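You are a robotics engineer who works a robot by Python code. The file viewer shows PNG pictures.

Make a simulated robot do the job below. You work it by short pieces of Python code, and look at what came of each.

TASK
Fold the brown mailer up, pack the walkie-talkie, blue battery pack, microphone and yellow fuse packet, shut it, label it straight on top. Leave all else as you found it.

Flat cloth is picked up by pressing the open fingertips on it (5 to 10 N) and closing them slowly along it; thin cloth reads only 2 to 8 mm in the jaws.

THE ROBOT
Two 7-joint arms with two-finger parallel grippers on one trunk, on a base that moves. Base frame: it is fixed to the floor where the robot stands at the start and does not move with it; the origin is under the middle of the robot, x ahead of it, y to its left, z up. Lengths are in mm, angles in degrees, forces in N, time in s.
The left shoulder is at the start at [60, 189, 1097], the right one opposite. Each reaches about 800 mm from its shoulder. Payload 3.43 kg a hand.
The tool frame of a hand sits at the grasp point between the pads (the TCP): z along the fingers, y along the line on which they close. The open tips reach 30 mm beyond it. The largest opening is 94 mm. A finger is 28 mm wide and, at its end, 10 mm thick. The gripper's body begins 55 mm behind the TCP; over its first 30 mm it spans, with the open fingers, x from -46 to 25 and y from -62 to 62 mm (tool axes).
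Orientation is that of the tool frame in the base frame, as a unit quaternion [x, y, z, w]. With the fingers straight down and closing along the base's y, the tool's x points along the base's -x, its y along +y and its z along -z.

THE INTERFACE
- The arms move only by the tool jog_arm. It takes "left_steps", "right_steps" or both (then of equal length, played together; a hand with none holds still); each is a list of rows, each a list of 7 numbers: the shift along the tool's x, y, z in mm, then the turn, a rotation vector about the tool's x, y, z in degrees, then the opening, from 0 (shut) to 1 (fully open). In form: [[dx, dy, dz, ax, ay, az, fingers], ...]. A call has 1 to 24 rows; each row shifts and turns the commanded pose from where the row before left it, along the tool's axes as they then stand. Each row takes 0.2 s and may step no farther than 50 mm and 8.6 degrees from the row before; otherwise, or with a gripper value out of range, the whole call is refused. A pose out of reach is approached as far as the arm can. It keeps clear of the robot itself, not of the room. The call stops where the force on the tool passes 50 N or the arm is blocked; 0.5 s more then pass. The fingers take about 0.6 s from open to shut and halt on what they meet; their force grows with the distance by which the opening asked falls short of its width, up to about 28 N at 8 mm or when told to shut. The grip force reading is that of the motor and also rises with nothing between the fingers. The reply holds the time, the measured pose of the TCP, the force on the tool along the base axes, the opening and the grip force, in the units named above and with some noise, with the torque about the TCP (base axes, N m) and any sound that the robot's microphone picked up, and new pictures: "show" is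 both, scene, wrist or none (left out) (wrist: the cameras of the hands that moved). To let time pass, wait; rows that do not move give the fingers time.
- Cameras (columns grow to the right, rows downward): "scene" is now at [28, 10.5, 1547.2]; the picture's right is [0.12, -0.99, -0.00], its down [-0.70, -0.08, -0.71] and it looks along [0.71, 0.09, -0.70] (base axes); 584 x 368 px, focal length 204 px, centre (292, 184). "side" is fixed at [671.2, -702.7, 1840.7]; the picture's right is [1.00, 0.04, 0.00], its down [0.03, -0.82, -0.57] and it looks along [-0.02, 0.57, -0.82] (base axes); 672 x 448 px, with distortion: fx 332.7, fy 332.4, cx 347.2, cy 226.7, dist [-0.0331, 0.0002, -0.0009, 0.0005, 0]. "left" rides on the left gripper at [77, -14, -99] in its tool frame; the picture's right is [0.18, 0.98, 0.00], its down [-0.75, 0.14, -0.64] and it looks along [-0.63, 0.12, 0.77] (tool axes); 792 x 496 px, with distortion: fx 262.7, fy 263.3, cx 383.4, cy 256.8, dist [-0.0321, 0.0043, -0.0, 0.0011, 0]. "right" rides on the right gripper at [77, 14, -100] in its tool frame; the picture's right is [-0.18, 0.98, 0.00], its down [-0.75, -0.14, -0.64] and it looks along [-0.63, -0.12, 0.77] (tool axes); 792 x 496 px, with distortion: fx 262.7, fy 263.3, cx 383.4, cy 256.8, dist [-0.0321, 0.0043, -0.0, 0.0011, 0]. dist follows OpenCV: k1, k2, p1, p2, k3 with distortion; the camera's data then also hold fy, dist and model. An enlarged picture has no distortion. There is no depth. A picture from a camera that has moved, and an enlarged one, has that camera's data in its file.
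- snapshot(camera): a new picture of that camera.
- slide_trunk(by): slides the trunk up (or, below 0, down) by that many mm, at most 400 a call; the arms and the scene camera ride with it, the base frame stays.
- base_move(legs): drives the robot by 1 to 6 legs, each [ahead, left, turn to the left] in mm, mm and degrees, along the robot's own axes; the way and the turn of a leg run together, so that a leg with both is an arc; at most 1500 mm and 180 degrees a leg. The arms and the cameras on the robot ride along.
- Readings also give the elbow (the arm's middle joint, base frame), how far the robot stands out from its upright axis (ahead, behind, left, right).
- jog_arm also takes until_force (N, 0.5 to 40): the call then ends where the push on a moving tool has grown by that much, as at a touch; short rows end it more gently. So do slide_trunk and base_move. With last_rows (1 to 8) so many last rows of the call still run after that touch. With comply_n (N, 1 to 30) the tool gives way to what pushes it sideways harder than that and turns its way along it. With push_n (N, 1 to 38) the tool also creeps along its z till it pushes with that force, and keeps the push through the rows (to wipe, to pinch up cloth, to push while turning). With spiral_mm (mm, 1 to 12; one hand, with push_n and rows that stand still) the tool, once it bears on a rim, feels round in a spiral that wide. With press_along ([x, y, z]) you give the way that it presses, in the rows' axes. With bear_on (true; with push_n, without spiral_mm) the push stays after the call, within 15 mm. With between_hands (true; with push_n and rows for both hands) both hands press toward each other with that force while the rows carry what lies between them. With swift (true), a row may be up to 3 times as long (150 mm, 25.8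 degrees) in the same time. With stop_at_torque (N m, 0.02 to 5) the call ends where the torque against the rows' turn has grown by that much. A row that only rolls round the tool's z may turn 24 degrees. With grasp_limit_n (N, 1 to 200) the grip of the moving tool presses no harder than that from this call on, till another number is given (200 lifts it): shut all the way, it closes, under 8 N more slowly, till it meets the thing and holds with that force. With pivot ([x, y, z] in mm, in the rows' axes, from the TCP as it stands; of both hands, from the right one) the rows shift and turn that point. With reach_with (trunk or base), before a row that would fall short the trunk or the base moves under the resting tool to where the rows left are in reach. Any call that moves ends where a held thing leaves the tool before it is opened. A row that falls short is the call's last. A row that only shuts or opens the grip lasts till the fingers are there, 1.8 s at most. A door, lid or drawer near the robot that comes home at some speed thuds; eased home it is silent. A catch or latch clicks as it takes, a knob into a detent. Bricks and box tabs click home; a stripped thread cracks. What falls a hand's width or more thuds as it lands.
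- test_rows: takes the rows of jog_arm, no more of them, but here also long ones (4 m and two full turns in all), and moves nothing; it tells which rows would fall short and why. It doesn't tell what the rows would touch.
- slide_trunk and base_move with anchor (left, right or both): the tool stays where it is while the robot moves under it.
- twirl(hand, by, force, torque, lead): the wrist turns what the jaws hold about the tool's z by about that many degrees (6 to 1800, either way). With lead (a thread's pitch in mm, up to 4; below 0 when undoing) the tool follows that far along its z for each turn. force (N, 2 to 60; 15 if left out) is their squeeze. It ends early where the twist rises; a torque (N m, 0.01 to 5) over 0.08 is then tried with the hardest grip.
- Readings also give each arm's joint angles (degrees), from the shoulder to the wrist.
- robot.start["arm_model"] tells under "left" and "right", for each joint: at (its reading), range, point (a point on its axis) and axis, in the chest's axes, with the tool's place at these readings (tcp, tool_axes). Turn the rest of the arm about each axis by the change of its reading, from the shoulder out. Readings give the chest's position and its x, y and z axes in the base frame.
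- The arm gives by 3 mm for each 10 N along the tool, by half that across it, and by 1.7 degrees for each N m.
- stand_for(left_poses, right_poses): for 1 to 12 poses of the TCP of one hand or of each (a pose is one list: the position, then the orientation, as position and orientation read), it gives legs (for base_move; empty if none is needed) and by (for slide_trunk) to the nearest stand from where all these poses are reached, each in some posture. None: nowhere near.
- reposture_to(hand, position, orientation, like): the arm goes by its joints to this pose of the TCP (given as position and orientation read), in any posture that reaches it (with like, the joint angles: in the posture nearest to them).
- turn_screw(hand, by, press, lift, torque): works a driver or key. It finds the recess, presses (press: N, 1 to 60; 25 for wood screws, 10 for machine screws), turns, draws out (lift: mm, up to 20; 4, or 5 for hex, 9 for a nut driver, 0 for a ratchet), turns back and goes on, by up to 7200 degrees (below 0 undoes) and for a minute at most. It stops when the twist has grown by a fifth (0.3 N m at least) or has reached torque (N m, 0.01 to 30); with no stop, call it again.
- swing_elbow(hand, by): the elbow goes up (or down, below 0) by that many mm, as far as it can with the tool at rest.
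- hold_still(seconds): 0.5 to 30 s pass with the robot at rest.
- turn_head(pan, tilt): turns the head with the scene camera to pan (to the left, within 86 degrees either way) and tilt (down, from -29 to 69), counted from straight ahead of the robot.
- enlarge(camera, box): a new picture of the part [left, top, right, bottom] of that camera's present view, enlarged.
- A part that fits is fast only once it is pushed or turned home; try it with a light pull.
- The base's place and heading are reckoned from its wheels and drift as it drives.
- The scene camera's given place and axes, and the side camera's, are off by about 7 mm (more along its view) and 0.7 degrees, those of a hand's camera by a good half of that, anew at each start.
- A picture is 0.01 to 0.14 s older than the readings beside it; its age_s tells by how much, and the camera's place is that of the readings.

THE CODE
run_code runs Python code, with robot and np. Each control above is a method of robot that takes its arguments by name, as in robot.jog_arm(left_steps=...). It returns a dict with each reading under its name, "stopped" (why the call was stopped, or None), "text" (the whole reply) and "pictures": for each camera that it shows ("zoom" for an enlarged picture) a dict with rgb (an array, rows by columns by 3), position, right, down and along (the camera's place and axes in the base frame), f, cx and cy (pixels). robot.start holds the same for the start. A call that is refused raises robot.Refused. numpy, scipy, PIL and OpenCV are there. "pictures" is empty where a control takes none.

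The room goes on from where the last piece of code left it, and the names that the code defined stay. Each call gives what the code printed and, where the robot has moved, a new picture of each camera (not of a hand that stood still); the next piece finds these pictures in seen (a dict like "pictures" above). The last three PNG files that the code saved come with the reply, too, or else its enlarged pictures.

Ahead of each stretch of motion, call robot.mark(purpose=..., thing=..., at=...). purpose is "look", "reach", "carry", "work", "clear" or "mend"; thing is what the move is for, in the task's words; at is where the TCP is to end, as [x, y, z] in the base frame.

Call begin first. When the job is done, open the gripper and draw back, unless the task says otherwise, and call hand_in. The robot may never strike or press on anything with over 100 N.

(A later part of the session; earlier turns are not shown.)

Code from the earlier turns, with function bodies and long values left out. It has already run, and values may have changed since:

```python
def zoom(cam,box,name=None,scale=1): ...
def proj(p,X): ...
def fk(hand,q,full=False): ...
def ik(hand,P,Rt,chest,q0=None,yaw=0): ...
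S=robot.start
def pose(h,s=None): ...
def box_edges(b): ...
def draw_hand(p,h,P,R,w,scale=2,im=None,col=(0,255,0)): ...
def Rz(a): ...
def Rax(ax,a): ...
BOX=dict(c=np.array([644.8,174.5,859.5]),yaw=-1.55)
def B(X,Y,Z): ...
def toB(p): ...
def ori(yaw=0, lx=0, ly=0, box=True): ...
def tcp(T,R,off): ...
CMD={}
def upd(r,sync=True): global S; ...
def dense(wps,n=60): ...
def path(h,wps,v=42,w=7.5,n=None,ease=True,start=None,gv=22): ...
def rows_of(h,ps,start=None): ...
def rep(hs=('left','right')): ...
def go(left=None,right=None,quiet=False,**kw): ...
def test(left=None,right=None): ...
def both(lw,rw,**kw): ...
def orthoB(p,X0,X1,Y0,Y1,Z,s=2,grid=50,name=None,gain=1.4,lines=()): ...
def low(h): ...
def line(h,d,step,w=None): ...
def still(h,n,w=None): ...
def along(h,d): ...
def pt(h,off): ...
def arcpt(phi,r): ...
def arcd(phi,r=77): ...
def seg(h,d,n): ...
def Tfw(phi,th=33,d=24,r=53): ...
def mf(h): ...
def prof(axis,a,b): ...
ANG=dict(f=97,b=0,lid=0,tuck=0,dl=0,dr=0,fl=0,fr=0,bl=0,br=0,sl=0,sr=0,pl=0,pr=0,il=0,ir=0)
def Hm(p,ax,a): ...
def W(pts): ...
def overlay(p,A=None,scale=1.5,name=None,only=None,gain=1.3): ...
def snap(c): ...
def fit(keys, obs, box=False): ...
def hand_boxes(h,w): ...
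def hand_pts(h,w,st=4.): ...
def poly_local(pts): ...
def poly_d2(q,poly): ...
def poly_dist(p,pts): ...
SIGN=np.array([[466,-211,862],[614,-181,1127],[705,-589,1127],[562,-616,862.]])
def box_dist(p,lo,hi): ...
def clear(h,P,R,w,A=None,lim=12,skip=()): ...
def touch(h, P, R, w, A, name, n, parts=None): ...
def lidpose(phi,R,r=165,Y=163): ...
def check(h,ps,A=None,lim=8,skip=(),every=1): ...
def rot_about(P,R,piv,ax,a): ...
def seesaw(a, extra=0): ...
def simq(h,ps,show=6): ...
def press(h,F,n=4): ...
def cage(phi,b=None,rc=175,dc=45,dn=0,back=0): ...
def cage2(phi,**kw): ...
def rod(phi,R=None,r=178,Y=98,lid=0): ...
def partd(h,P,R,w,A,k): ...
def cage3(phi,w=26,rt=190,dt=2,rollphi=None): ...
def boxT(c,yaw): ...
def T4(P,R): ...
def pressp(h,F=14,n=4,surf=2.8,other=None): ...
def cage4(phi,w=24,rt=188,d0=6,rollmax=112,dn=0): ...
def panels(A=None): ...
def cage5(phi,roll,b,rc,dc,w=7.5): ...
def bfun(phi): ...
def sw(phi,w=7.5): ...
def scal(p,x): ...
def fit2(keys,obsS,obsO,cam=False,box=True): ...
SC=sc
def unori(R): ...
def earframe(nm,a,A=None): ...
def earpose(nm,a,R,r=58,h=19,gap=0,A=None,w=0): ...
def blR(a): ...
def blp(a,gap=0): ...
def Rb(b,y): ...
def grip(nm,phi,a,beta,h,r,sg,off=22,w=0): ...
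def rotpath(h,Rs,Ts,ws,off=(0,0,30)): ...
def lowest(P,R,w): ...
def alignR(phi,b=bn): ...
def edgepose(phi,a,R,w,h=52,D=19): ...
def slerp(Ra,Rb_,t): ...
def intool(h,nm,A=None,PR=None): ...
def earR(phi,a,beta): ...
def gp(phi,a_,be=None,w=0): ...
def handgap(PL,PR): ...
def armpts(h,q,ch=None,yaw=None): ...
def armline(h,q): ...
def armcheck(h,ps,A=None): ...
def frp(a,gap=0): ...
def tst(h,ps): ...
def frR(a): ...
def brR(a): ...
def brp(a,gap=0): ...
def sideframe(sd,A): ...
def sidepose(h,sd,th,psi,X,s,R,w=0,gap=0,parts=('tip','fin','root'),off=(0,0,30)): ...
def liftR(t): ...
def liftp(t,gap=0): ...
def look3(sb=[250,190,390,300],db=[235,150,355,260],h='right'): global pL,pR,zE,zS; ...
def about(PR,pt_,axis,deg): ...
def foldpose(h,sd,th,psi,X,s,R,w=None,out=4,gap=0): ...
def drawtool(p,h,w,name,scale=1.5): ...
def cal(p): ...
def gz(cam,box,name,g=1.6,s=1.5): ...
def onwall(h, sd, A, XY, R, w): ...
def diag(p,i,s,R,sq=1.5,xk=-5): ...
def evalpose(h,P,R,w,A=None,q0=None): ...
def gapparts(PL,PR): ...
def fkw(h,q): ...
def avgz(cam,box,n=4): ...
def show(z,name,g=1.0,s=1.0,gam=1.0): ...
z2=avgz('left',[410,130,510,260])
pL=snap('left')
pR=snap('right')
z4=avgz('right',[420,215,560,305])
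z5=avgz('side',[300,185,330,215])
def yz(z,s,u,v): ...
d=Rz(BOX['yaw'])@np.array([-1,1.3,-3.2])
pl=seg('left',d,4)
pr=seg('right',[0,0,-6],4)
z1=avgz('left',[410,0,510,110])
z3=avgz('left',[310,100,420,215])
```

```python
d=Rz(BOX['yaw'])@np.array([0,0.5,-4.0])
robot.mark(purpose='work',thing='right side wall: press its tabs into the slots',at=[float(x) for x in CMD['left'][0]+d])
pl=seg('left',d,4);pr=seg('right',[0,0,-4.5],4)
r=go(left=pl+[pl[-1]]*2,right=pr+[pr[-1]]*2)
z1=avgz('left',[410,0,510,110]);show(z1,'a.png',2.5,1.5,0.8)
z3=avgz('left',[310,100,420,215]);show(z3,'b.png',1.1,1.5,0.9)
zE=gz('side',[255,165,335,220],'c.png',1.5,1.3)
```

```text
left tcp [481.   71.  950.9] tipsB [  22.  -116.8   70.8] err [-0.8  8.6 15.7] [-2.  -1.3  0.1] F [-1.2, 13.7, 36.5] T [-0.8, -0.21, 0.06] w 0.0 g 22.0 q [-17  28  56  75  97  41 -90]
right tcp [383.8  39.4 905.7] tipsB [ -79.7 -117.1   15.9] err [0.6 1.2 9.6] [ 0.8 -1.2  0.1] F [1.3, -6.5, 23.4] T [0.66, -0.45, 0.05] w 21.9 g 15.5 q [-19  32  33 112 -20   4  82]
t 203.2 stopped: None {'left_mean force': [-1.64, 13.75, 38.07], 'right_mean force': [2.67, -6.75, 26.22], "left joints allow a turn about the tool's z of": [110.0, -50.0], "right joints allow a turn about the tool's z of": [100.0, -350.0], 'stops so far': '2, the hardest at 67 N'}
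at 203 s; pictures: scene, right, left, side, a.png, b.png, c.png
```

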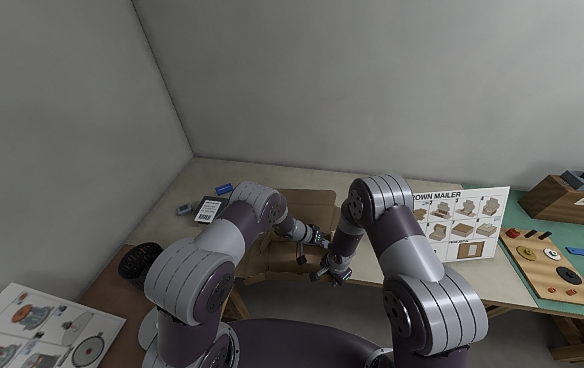

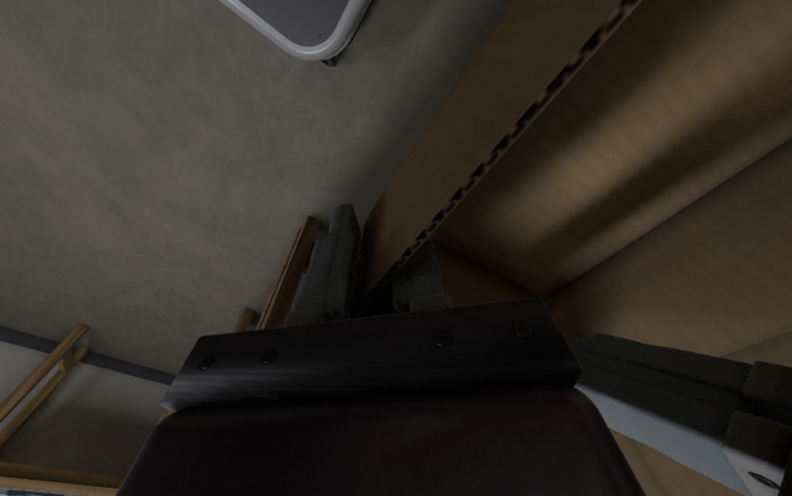

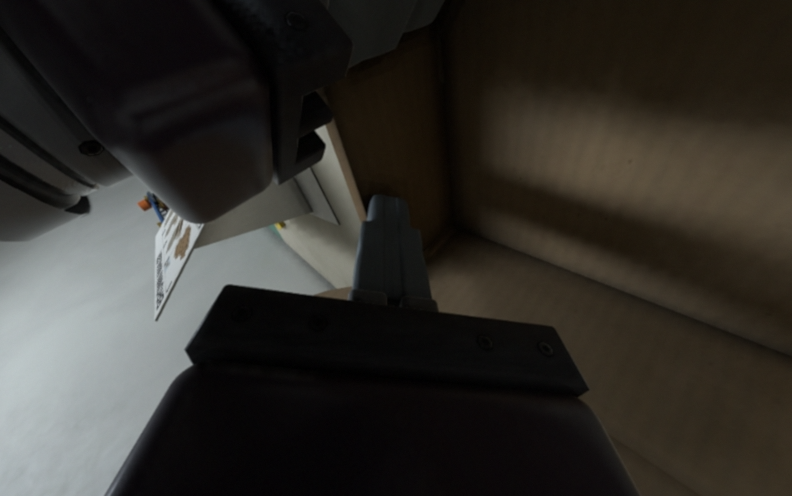

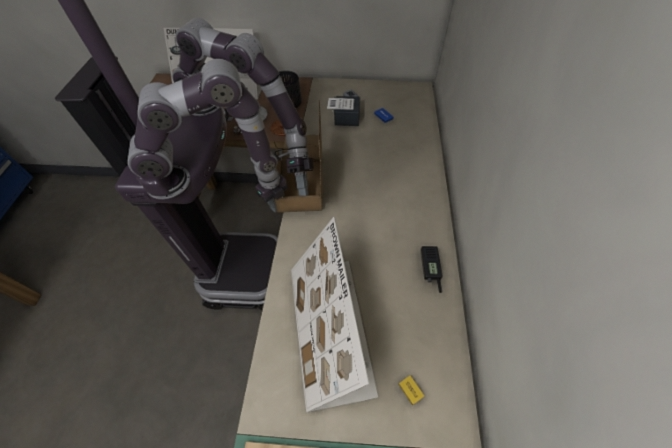

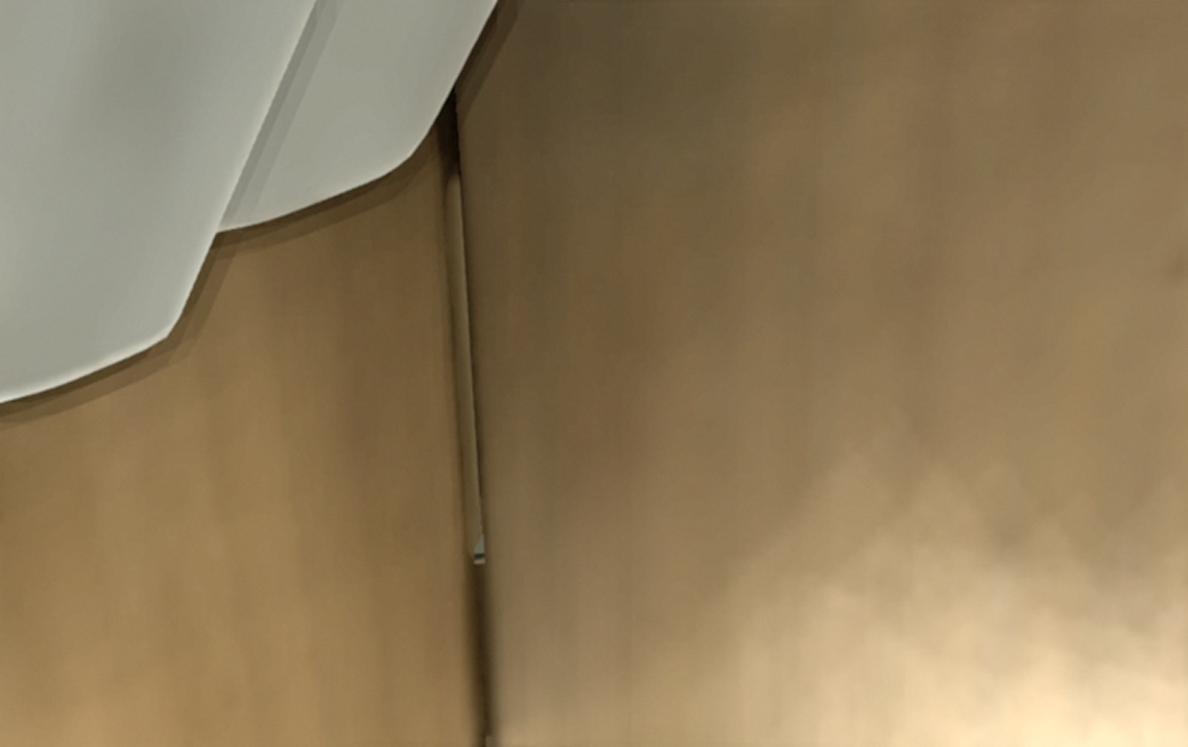

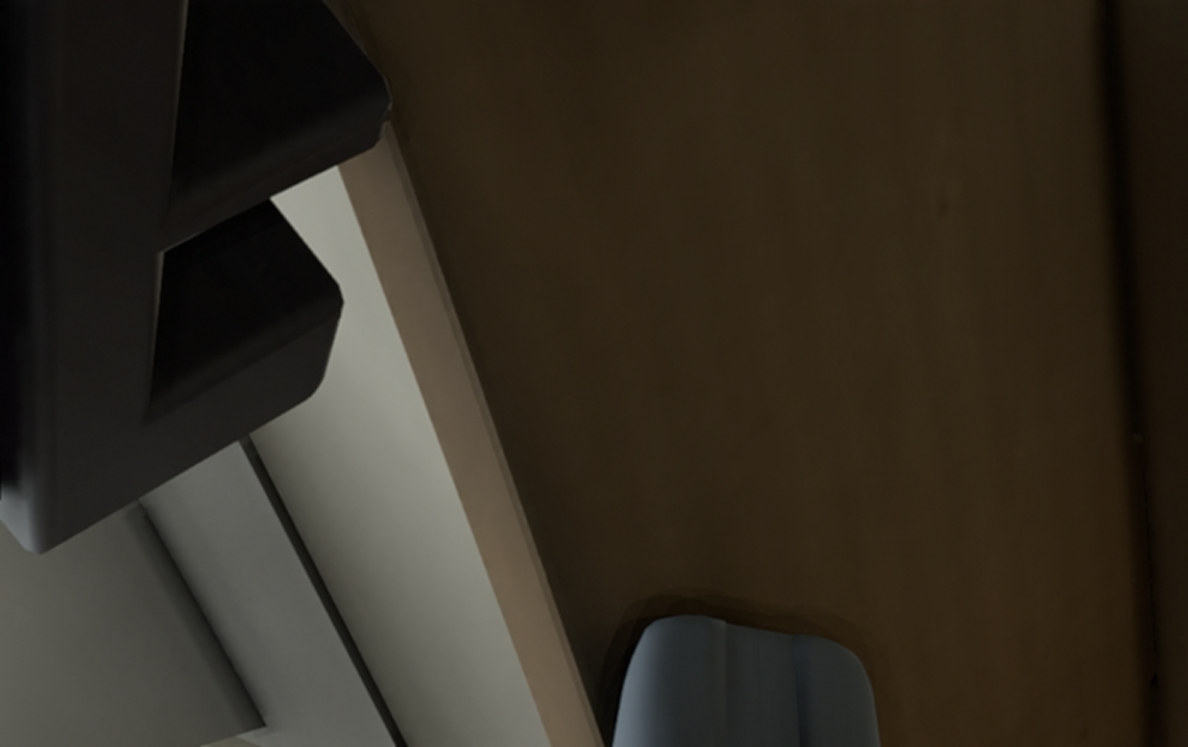

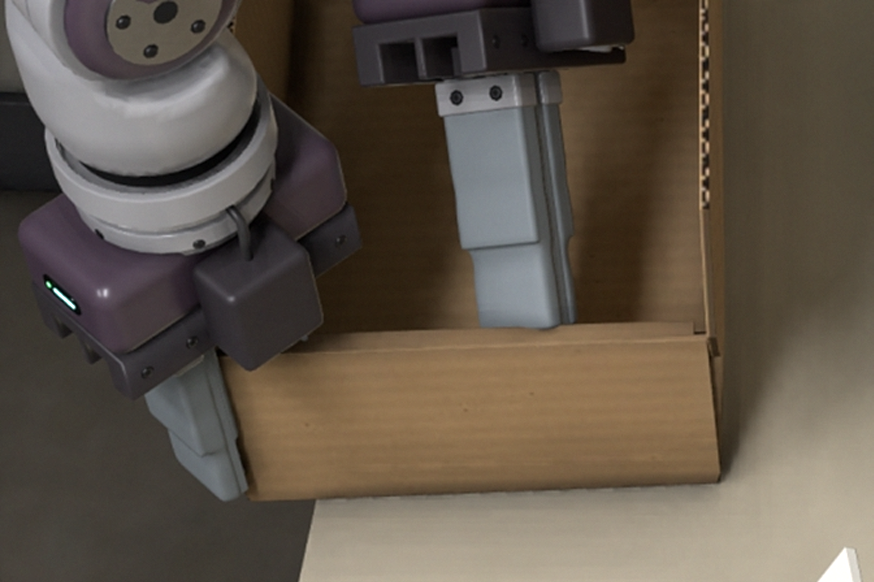

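```python
print(r['text'][-420:]);print('---');x=robot.snapshot(camera='left');print(list(x.keys()),x['text'][:600]);x=robot.enlarge(camera='left',box=[410,130,510,260]);print(list(x.keys()),x['text'][:600])
z1=avgz('left',[415,30,475,95],6);show(z1,'a.png',3.0,1.5,0.8)
z2=avgz('left',[420,145,490,235],6);show(z2,'b.png',3.0,1.5,0.8)
z4=avgz('right',[420,215,560,305],6);show(z4,'c.png',2.6,1.5,0.8)
```

```text
n about the tool's z of: [110.0, -50.0]
right joints allow a turn about the tool's z of: [100.0, -350.0]
trunk travel left (down, up): [-777.0, 213.0]
robot x, y, heading: [47.9, 135.9, -0.3]
stands out: [474.0, 248.0, 273.0, 270.0]
chest position: [44.9, 139.5, 1208.5]
chest axes: [[1.0, -0.0016, 0.0027], [0.0016, 1.0, -0.0022], [-0.0027, 0.0022, 1.0]]
head pan, tilt: [6.9, 44.5]
stops so far: 2, the hardest at 67 N
---
['stopped', 'text', 'taken', 'pictures'] taken
['stopped', 'text', '3.79 times; it has an f, cx and cy of its own', 'pictures'] 3.79 times; it has an f, cx and cy of its own
at 203 s; pictures: a.png, b.png, c.png
```

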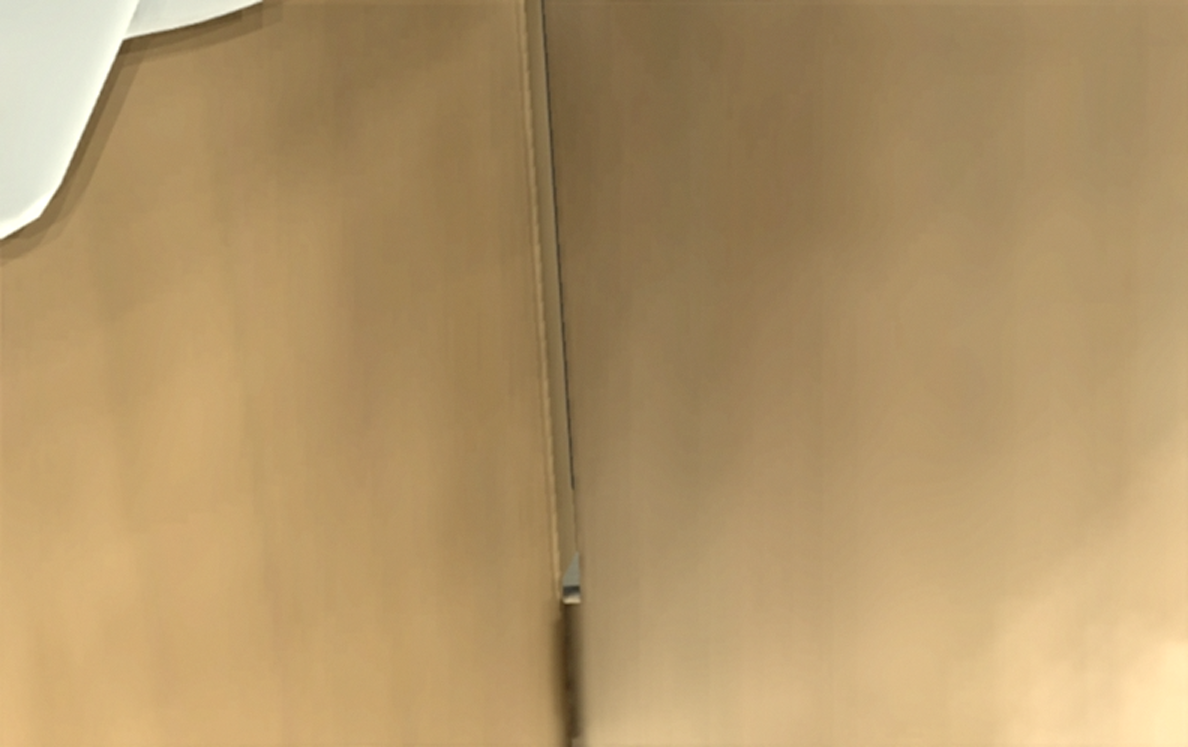

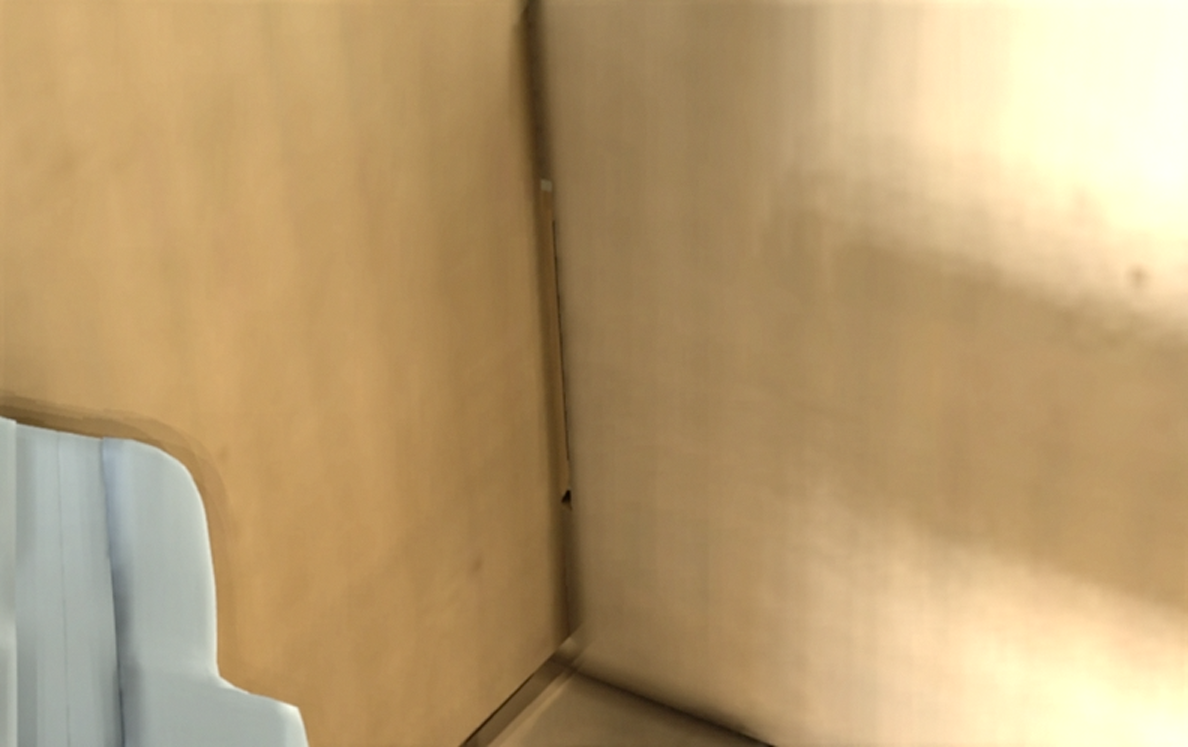

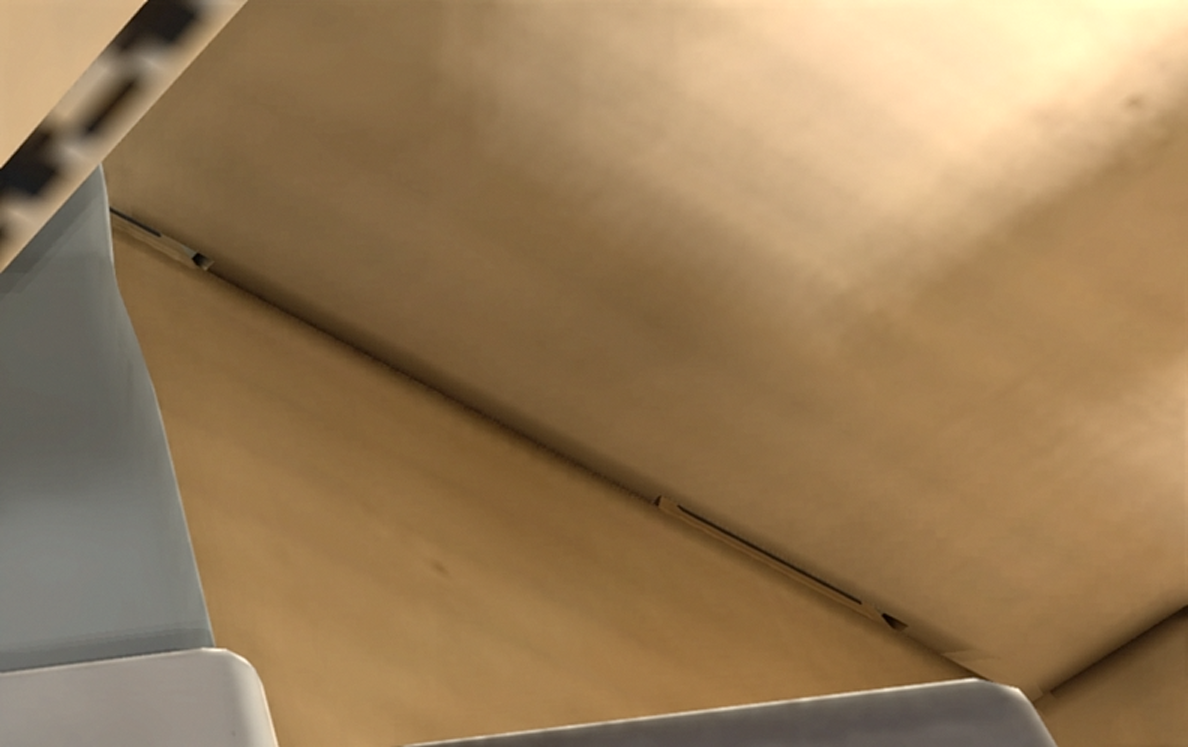

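```python
x=robot.snapshot(camera='left');print(repr(x['taken']));print(r['text'][:200]);print([k for k in r if k not in robot.start])
print(type(robot),[a for a in dir(robot) if not a.startswith('_')])
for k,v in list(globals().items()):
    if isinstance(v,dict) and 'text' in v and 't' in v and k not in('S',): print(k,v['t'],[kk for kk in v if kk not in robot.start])
```

```text
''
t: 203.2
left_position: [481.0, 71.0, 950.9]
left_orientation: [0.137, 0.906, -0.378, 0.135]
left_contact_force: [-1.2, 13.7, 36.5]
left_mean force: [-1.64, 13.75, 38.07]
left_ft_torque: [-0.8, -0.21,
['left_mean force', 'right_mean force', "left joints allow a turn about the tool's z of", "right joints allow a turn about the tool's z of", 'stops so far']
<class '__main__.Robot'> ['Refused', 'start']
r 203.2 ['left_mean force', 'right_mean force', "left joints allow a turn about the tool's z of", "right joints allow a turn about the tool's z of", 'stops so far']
at 203 s; pictures: none, as the robot has not moved
```

```python
SOUND=[]
_known=set(robot.start)|{'left_mean force','right_mean force',"left joints allow a turn about the tool's z of","right joints allow a turn about the tool's z of",'stops so far'}
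def upd(r,sync=True):
    global S
    S=r
    ex={k:v for k,v in r.items() if k not in _known}
    if ex: SOUND.append((r.get('t'),ex));print('>>>',r.get('t'),ex)
    if sync:
        for h in('left','right'): CMD[h]=pose(h,r)
    return r
ANG.update(pr=90,ir=90,b=89,f=89,lid=1)
Pl=pose('left')[0]+Rz(BOX['yaw'])@[0,12,22]
robot.mark(purpose='clear',thing='top of the right side wall',at=[float(x) for x in Pl])
P,R=CMD['left'];Pm=pose('left')[0]
pl=[(P+(Pm-P)*t,R,0) for t in(0.15,0.45,0.8)]+[(Pm+(Pl-Pm)*t,R,0) for t in(0.15,0.5,0.85,1,1)]
pr=seg('right',[0,0,7.5],3)
r=go(left=pl,right=pr)
z4=avgz('right',[420,215,560,305],6);show(z4,'a.png',2.6,1.5,0.8)
z1=avgz('left',[420,20,560,230],4);show(z1,'b.png',2.6,1.5,0.8)
zE=gz('side',[255,165,335,220],'c.png',1.5,1.3)
```

```text
left tcp [478.7  84.4 971.8] tipsB [  20.5 -102.4   90.8] err [-1.1  1.5 -1.1] [-0.  -0.  -0.3] F [0.4, 0.4, 0.3] T [-0.01, 0.03, 0.0] w 0.0 g 22.1 q [-16  23  54  81  92  40 -85]
right tcp [385.   37.6 905.4] tipsB [ -79.  -119.    15.6] err [ 1.8 -0.6  1.8] [ 0.8 -0.7  0.2] F [0.4, 0.2, 2.0] T [0.41, -0.49, 0.04] w 21.8 g 14.3 q [-19  32  33 112 -20   4  81]
t 205.6 stopped: None {"left joints allow a turn about the tool's z of": [110.0, -270.0], "right joints allow a turn about the tool's z of": [100.0, -330.0], 'stops so far': '2, the hardest at 67 N'}
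at 206 s; pictures: scene, left, side, a.png, b.png, c.png
```

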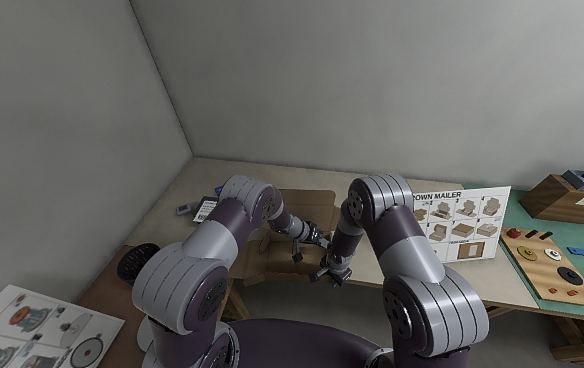

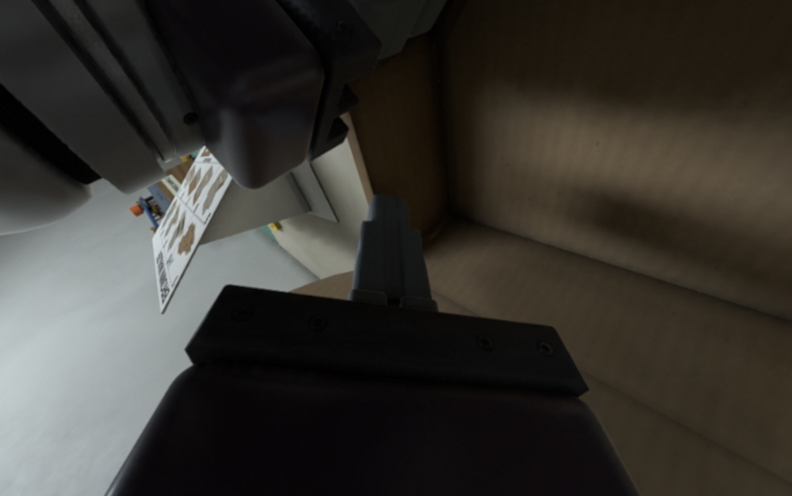

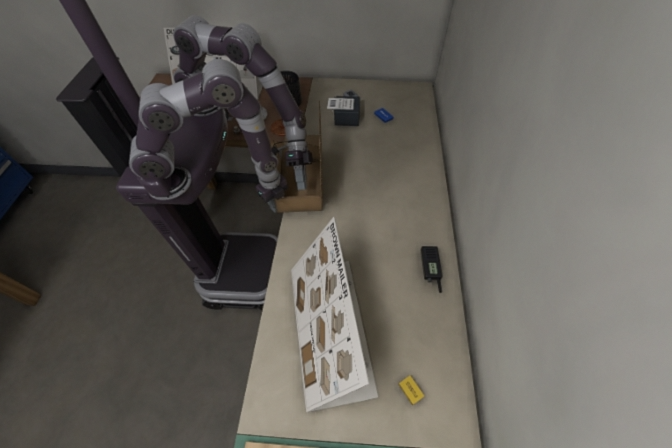

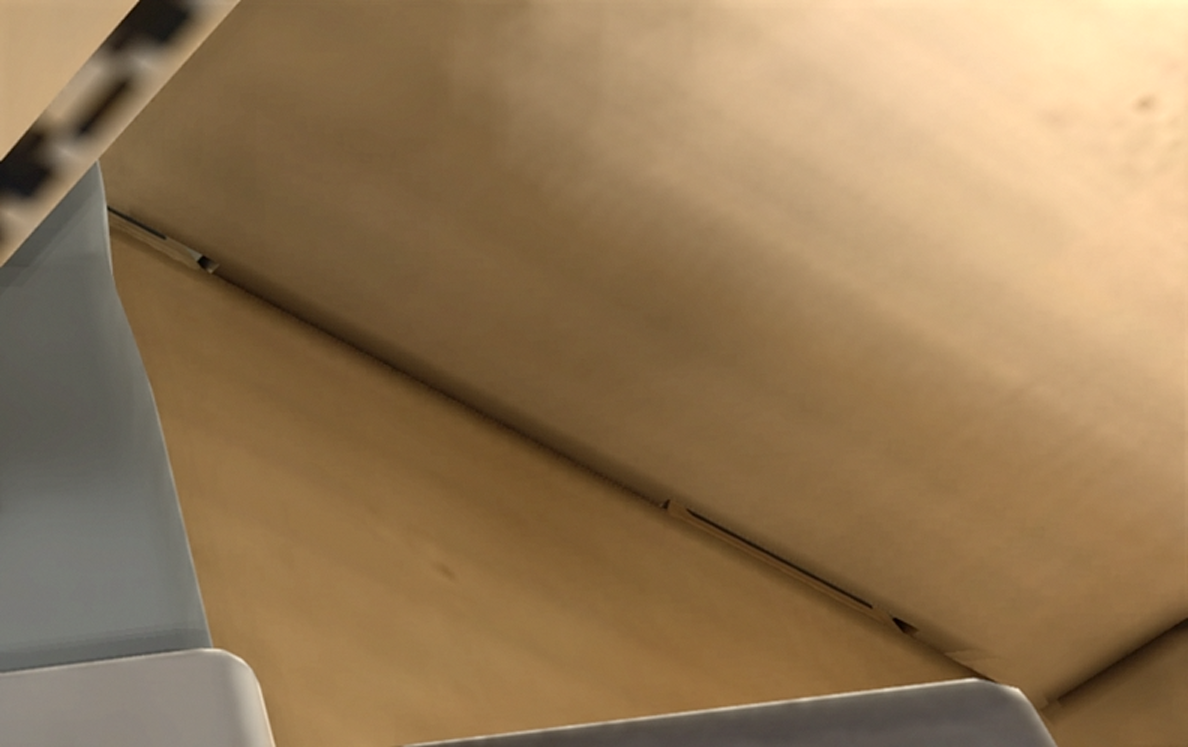

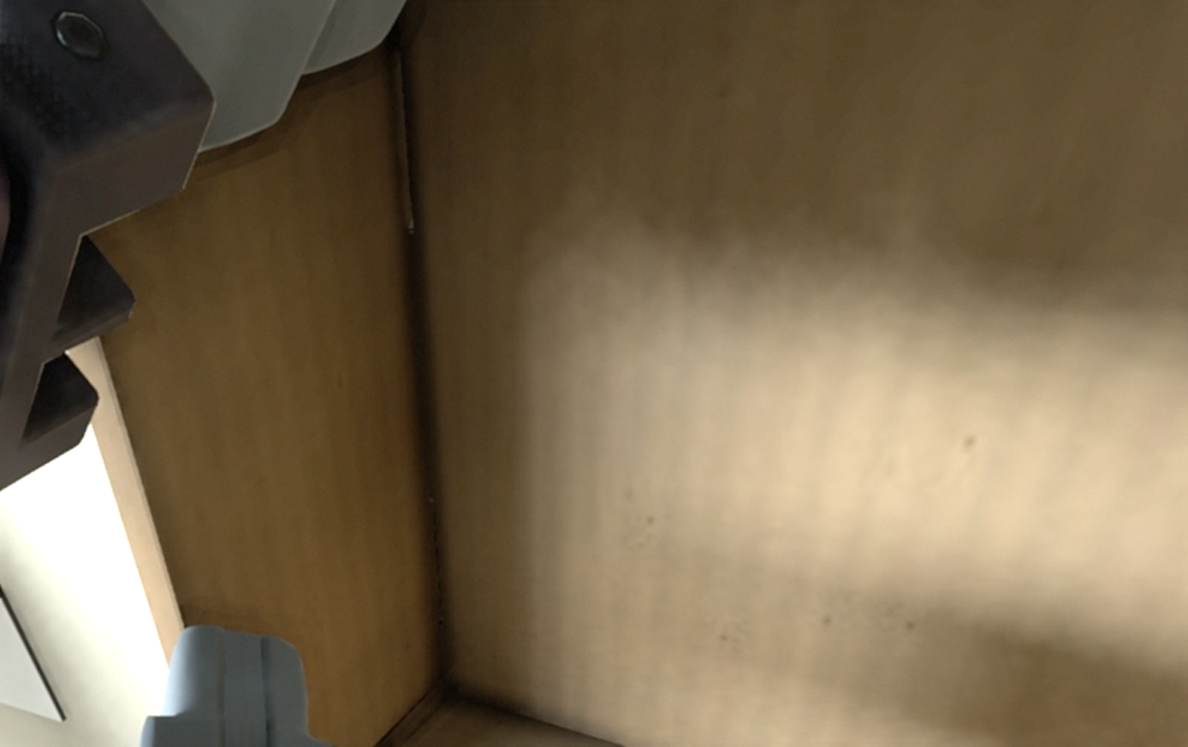

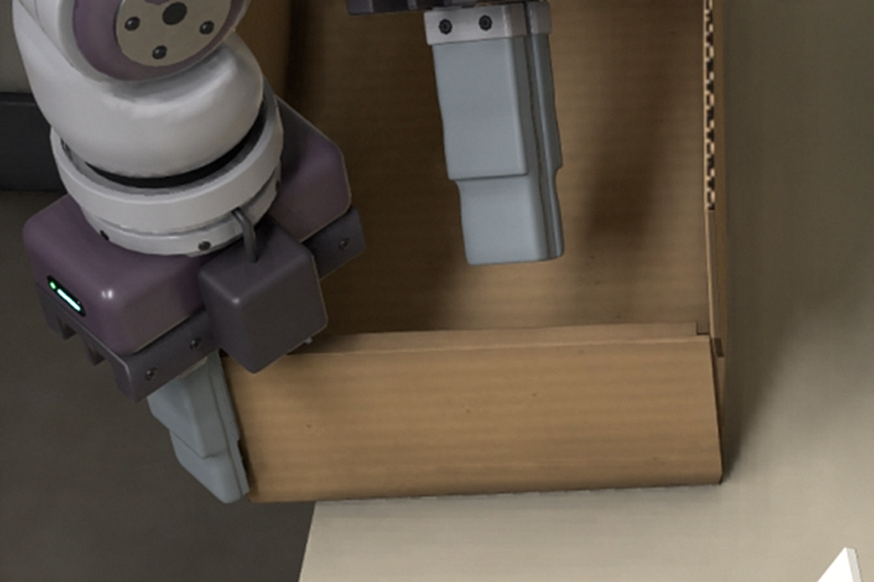

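```python
robot.mark(purpose='clear',thing='front-right corner of the brown mailer',at=[float(x) for x in CMD['right'][0]])
r=go(right=still('right',2,24)+still('right',3,32))
z4=avgz('right',[420,215,560,305],6);show(z4,'a.png',2.6,1.5,0.8)
z1=avgz('left',[420,20,560,230],4);show(z1,'b.png',2.6,1.5,0.8)
zE=gz('side',[255,165,335,220],'c.png',1.5,1.3)
```

```text
right tcp [383.1  38.  905. ] tipsB [ -81.2 -119.    15.2] err [-0.1 -0.2  1.4] [-0.5 -0.1  0.1] F [-1.0, -0.3, -0.1] T [0.0, 0.01, -0.04] w 31.6 g 0.2 q [-20  31  35 110 -22   6  84]
t 207.8 stopped: None {'left_mean force': [-0.06, -0.02, -0.08], 'right_mean force': [-0.09, 0.08, 0.44], "right joints allow a turn about the tool's z of": [100.0, -340.0], 'stops so far': '2, the hardest at 67 N'}
at 208 s; pictures: scene, right, side, a.png, b.png, c.png
```

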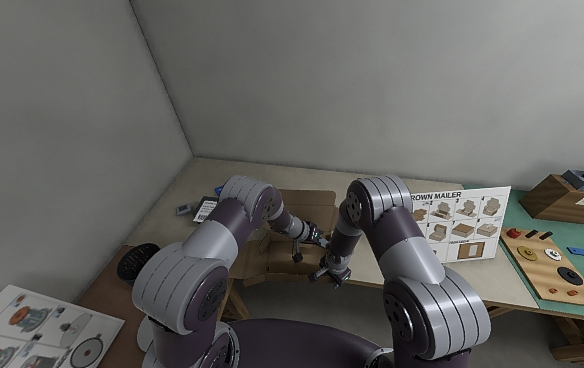

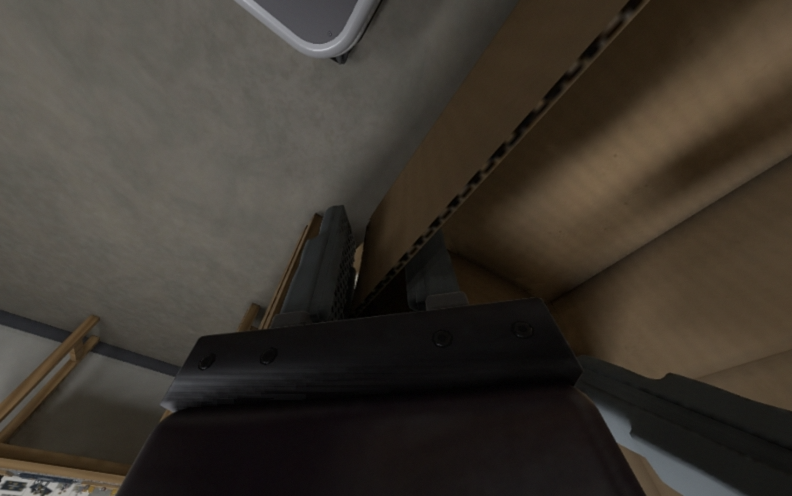

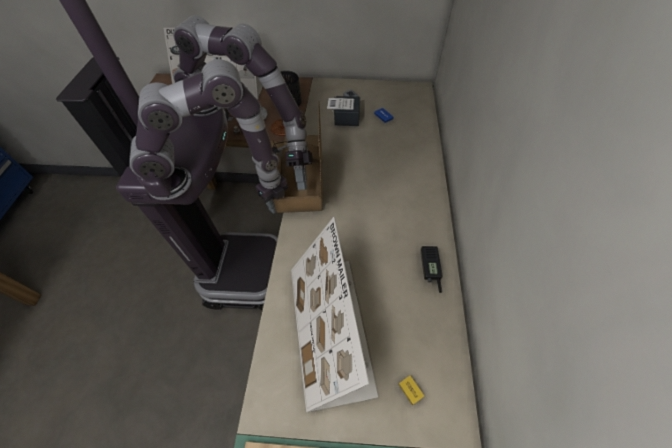

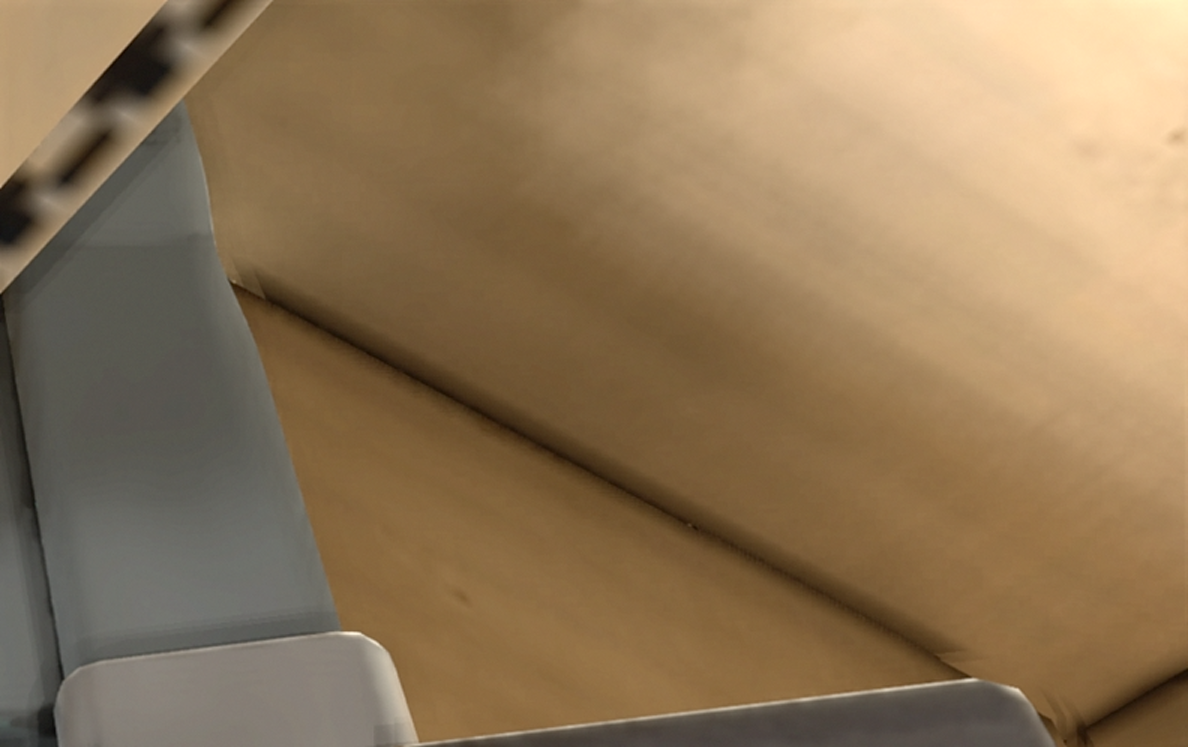

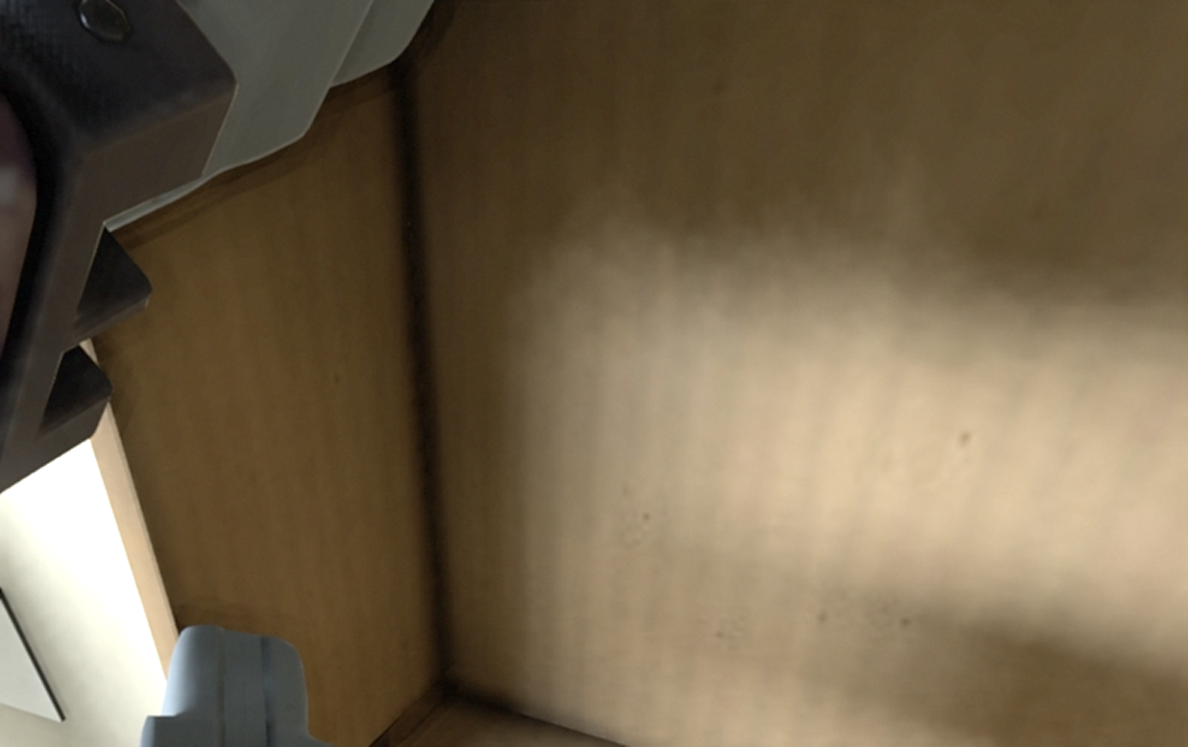

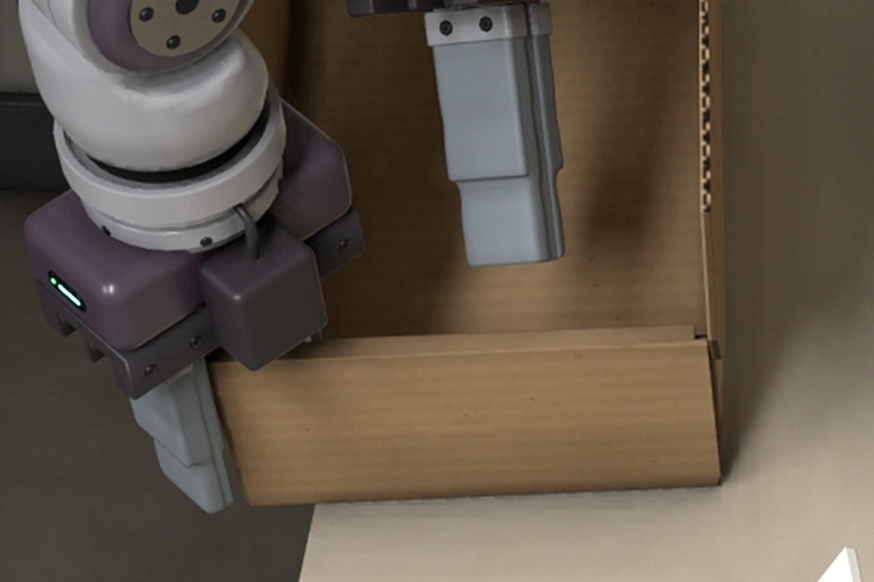

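```python
def dual(pl,pr,A=None):
    N=max(len(pl),len(pr));pl=list(pl)+[pl[-1]]*(N-len(pl));pr=list(pr)+[pr[-1]]*(N-len(pr))
    ch=np.array(S['chest position']);hd=S['robot x, y, heading'][2];ql=np.array(S['left_joint angles'],float);qr=np.array(S['right_joint angles'],float);out=[]
    for i,(a,b) in enumerate(zip(pl,pr)):
        ql,_=ik('left',a[0],a[1],ch,ql,yaw=hd);qr,_=ik('right',b[0],b[1],ch,qr,yaw=hd);La,Lb=armline('left',ql),armline('right',qr)
        PN=panels(A[i] if isinstance(A,list) else A);f=lambda L:min(poly_dist((L-BOX['c'])@Rz(BOX['yaw']),PN[k]).min() for k in('lid','tuck','dl','dr'))-50
        out.append((np.linalg.norm(La[:,None]-Lb[None],axis=2).min()-110,handgap(a,b),f(La),f(Lb),poly_dist(Lb,SIGN).min()-50))
    out=np.array(out);print('  arms, hands, L-lid, R-lid, R-sign',out.min(0).round(),out.argmin(0))
def tst2(pl,pr):
    N=max(len(pl),len(pr));pl=list(pl)+[pl[-1]]*(N-len(pl));pr=list(pr)+[pr[-1]]*(N-len(pr))
    k=int(np.ceil(N/24));idx=list(range(k-1,N,k));idx+= [] if idx[-1]==N-1 else [N-1]
    return robot.test_rows(left_steps=rows_of('left',[pl[i] for i in idx][:24]),right_steps=rows_of('right',[pr[i] for i in idx][:24]))['text'][:300]
def tipp(T,R,w=0,off=(0,0,30)): return (tcp(B(*T),R,off),R,w)
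zS=zoom('scene',[225,215,335,295]);overlay(scal(zS,SC),name='a.png',scale=2)
def blR(a):
    t=np.clip((a-55)/110,0,1);return ori(-56+16*t,-15-11*t,30-10*t)
P0,R0_=CMD['left'];E0=earpose('bl',55,blR(55),r=59,h=28,gap=3)
wl=[tipp((25,-20,100),ori(-32,-7,40)),tipp((32,110,103),ori(-48,-13,33)),(E0[0]+[0,0,66],E0[1],0),(E0[0]+[0,0,25],E0[1],0),E0]
pl=path('left',wl,v=42)
P1,R1=CMD['right'];Rf=ori(8,-3,-22)
Pf=tcp(B(14,-2,10),Rf,(0,0,30))
wr=[(P1+[0,0,40],R1,32),(P1+[0,0,78],R1,30),tipp((-45,-75,100),ori(-22,-1,-9),10),tipp((5,-15,75),ori(3,-3,-20),0),(Pf+[0,0,25],Rf,0),(Pf,Rf,0)]
pr=path('right',wr,v=34,w=7)
print(len(pl),len(pr),toB(E0[0]+30*E0[1][:,2]))
check('left',pl,lim=10);check('right',pr,lim=10);dual(pl,pr);simq('left',pl);simq('right',pr);print(tst2(pl,pr))
```

```text
10 14 [ 43.4 173.5  30.1]
left 10 rows; near: {'bl': (7.3, 'tip-', 8)}
right 14 rows; near: {'f': (2.2, 'tip+', 0), 'fr': (5.8, 'tip+', 0), 'sr': (4.8, 'fin-', 0), 'ir': (1.2, 'tip+', 0), 'pr': (2.1, 'fin+', 1), 'base': (2.2, 'tip-', 13), 'table': (4.8, 'tip-', 13)}
  arms, hands, L-lid, R-lid, R-sign [ 94.  34.  26.  31. 238.] [ 0  0  0 12 13]
    0 [-14  21  55  82  91  39 -87   0]
    2 [ -4  13  58  88  86  37 -98   0]
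    4 [   7    8   61   90   78   35 -112    0]
    5 [  14    5   63   90   74   35 -119    0]
    7 [  23   10   65   84   69   35 -131    0]
    9 [  23   17   70   76   75   34 -138    0]
    max step [6.3 4.6 3.6 5.4 5.  1.1 7.2] max err 0.0
    0 [-20  31  30 113 -15   7  77   0]
    3 [-20  22  24 119   1  15  56   0]
    5 [-19  20  28 114  18  17  26   0]
    8 [-19  19  38 100  38  21 -11   0]
    10 [-19  22  45  88  48  25 -32   0]
    13 [-20  31  53  74  58  24 -48   0]
    max step [ 0.4  5.1  4.2  7.1  9.   5.  15.4] max err 0.0
every row is in reach
at 208 s; pictures: scene, side, a.png
```

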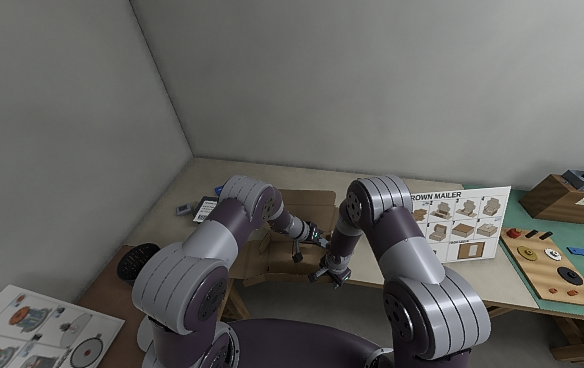

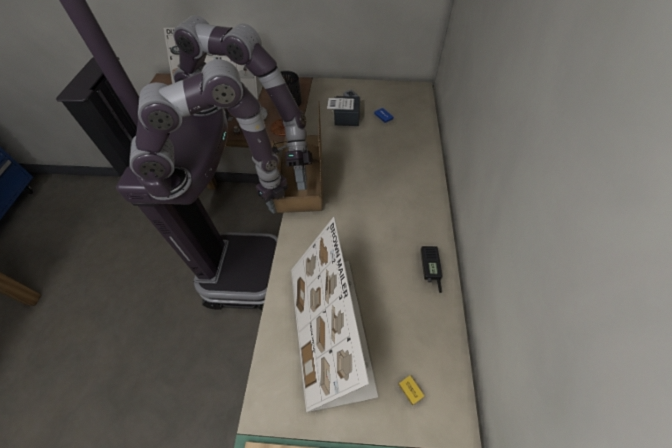

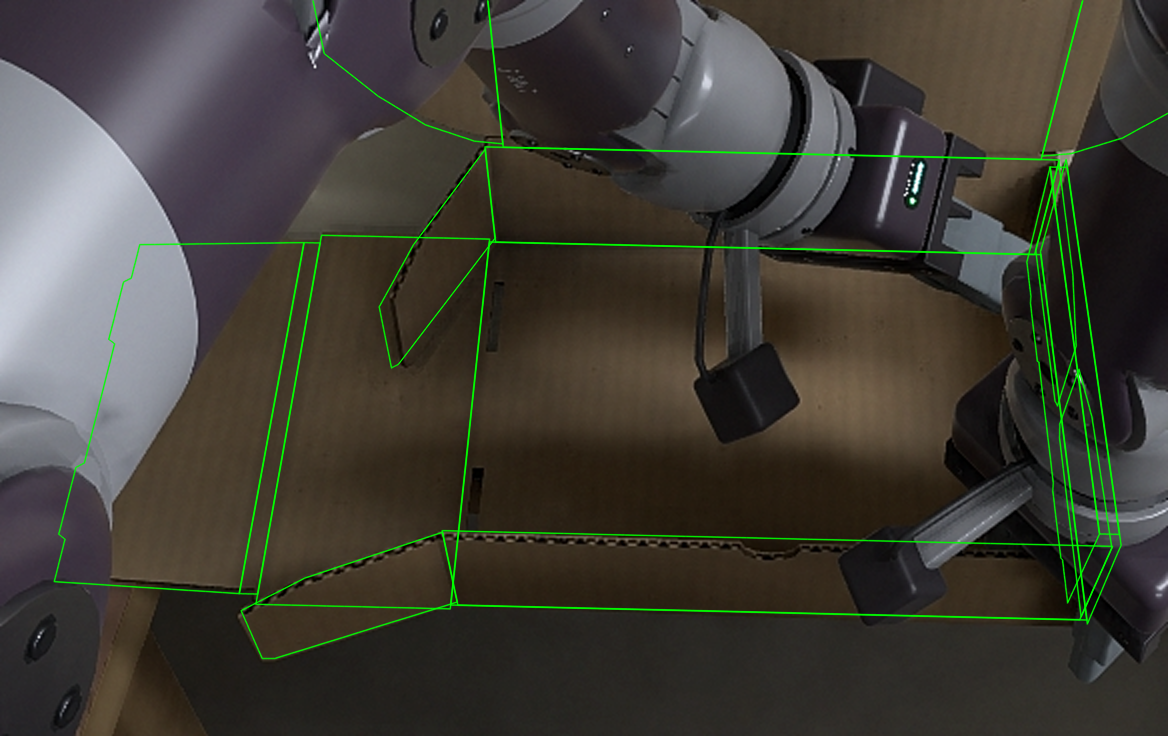

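```python
BOX['yaw']=5.4;ANG['bl']=63
E0=earpose('bl',56,blR(56),r=59,h=28,gap=3)
wl=[tipp((25,-20,100),ori(-32,-7,40)),tipp((32,110,103),ori(-48,-13,33)),(E0[0]+[0,0,66],E0[1],0),(E0[0]+[0,0,25],E0[1],0),E0]
Rf=ori(8,-3,-22);Pf=tcp(B(14,-2,10),Rf,(0,0,30));up=-R1[:,2]
wr=[(P1+up*12,R1,39),(P1+up*45,R1,39),(P1+up*80,R1,36),tipp((-45,-75,100),ori(-22,-1,-9),14),tipp((5,-15,75),ori(3,-3,-20),0),(Pf+[0,0,25],Rf,0),(Pf+[0,0,3],Rf,0)]
pr=path('right',wr,v=32,w=7);pr+=[(Pf-[0,0,d],Rf,0) for d in(1.5,5,8,8)]
pl=path('left',wl,v=36)
robot.mark(purpose='reach',thing='back-left ear (left hand); floor of the brown mailer, to hold it (right hand)',at=[float(x) for x in E0[0]])
r=go(left=pl,right=pr)
look3(sb=[215,205,345,300],h='left')
```

```text
left tcp [468.5 355.6 913.7] tipsB [ 42.9 175.5  28.7] err [-0.1  2.5 -1.3] [ 0.3 -0.   0.1] F [0.2, 0.9, 0.0] T [0.0, 0.03, 0.0] w 0.0 g 21.3 q [  23   15   72   74   73   34 -136]
right tcp [465.  152.5 892.8] tipsB [13.8 -1.   5.1] err [-0.1  1.2  3.2] [-0.4  0.4  0.1] F [-3.8, 0.6, 9.8] T [0.03, 0.23, 0.0] w 0.0 g 22.4 q [-20  33  50  76  59  24 -48]
t 212.4 stopped: None {"left joints allow a turn about the tool's z of": [50.0, -340.0], "right joints allow a turn about the tool's z of": [240.0, -150.0], 'stops so far': '2, the hardest at 67 N'}
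at 212 s; pictures: scene, right, left, side, a.png, b.png, c.png
```

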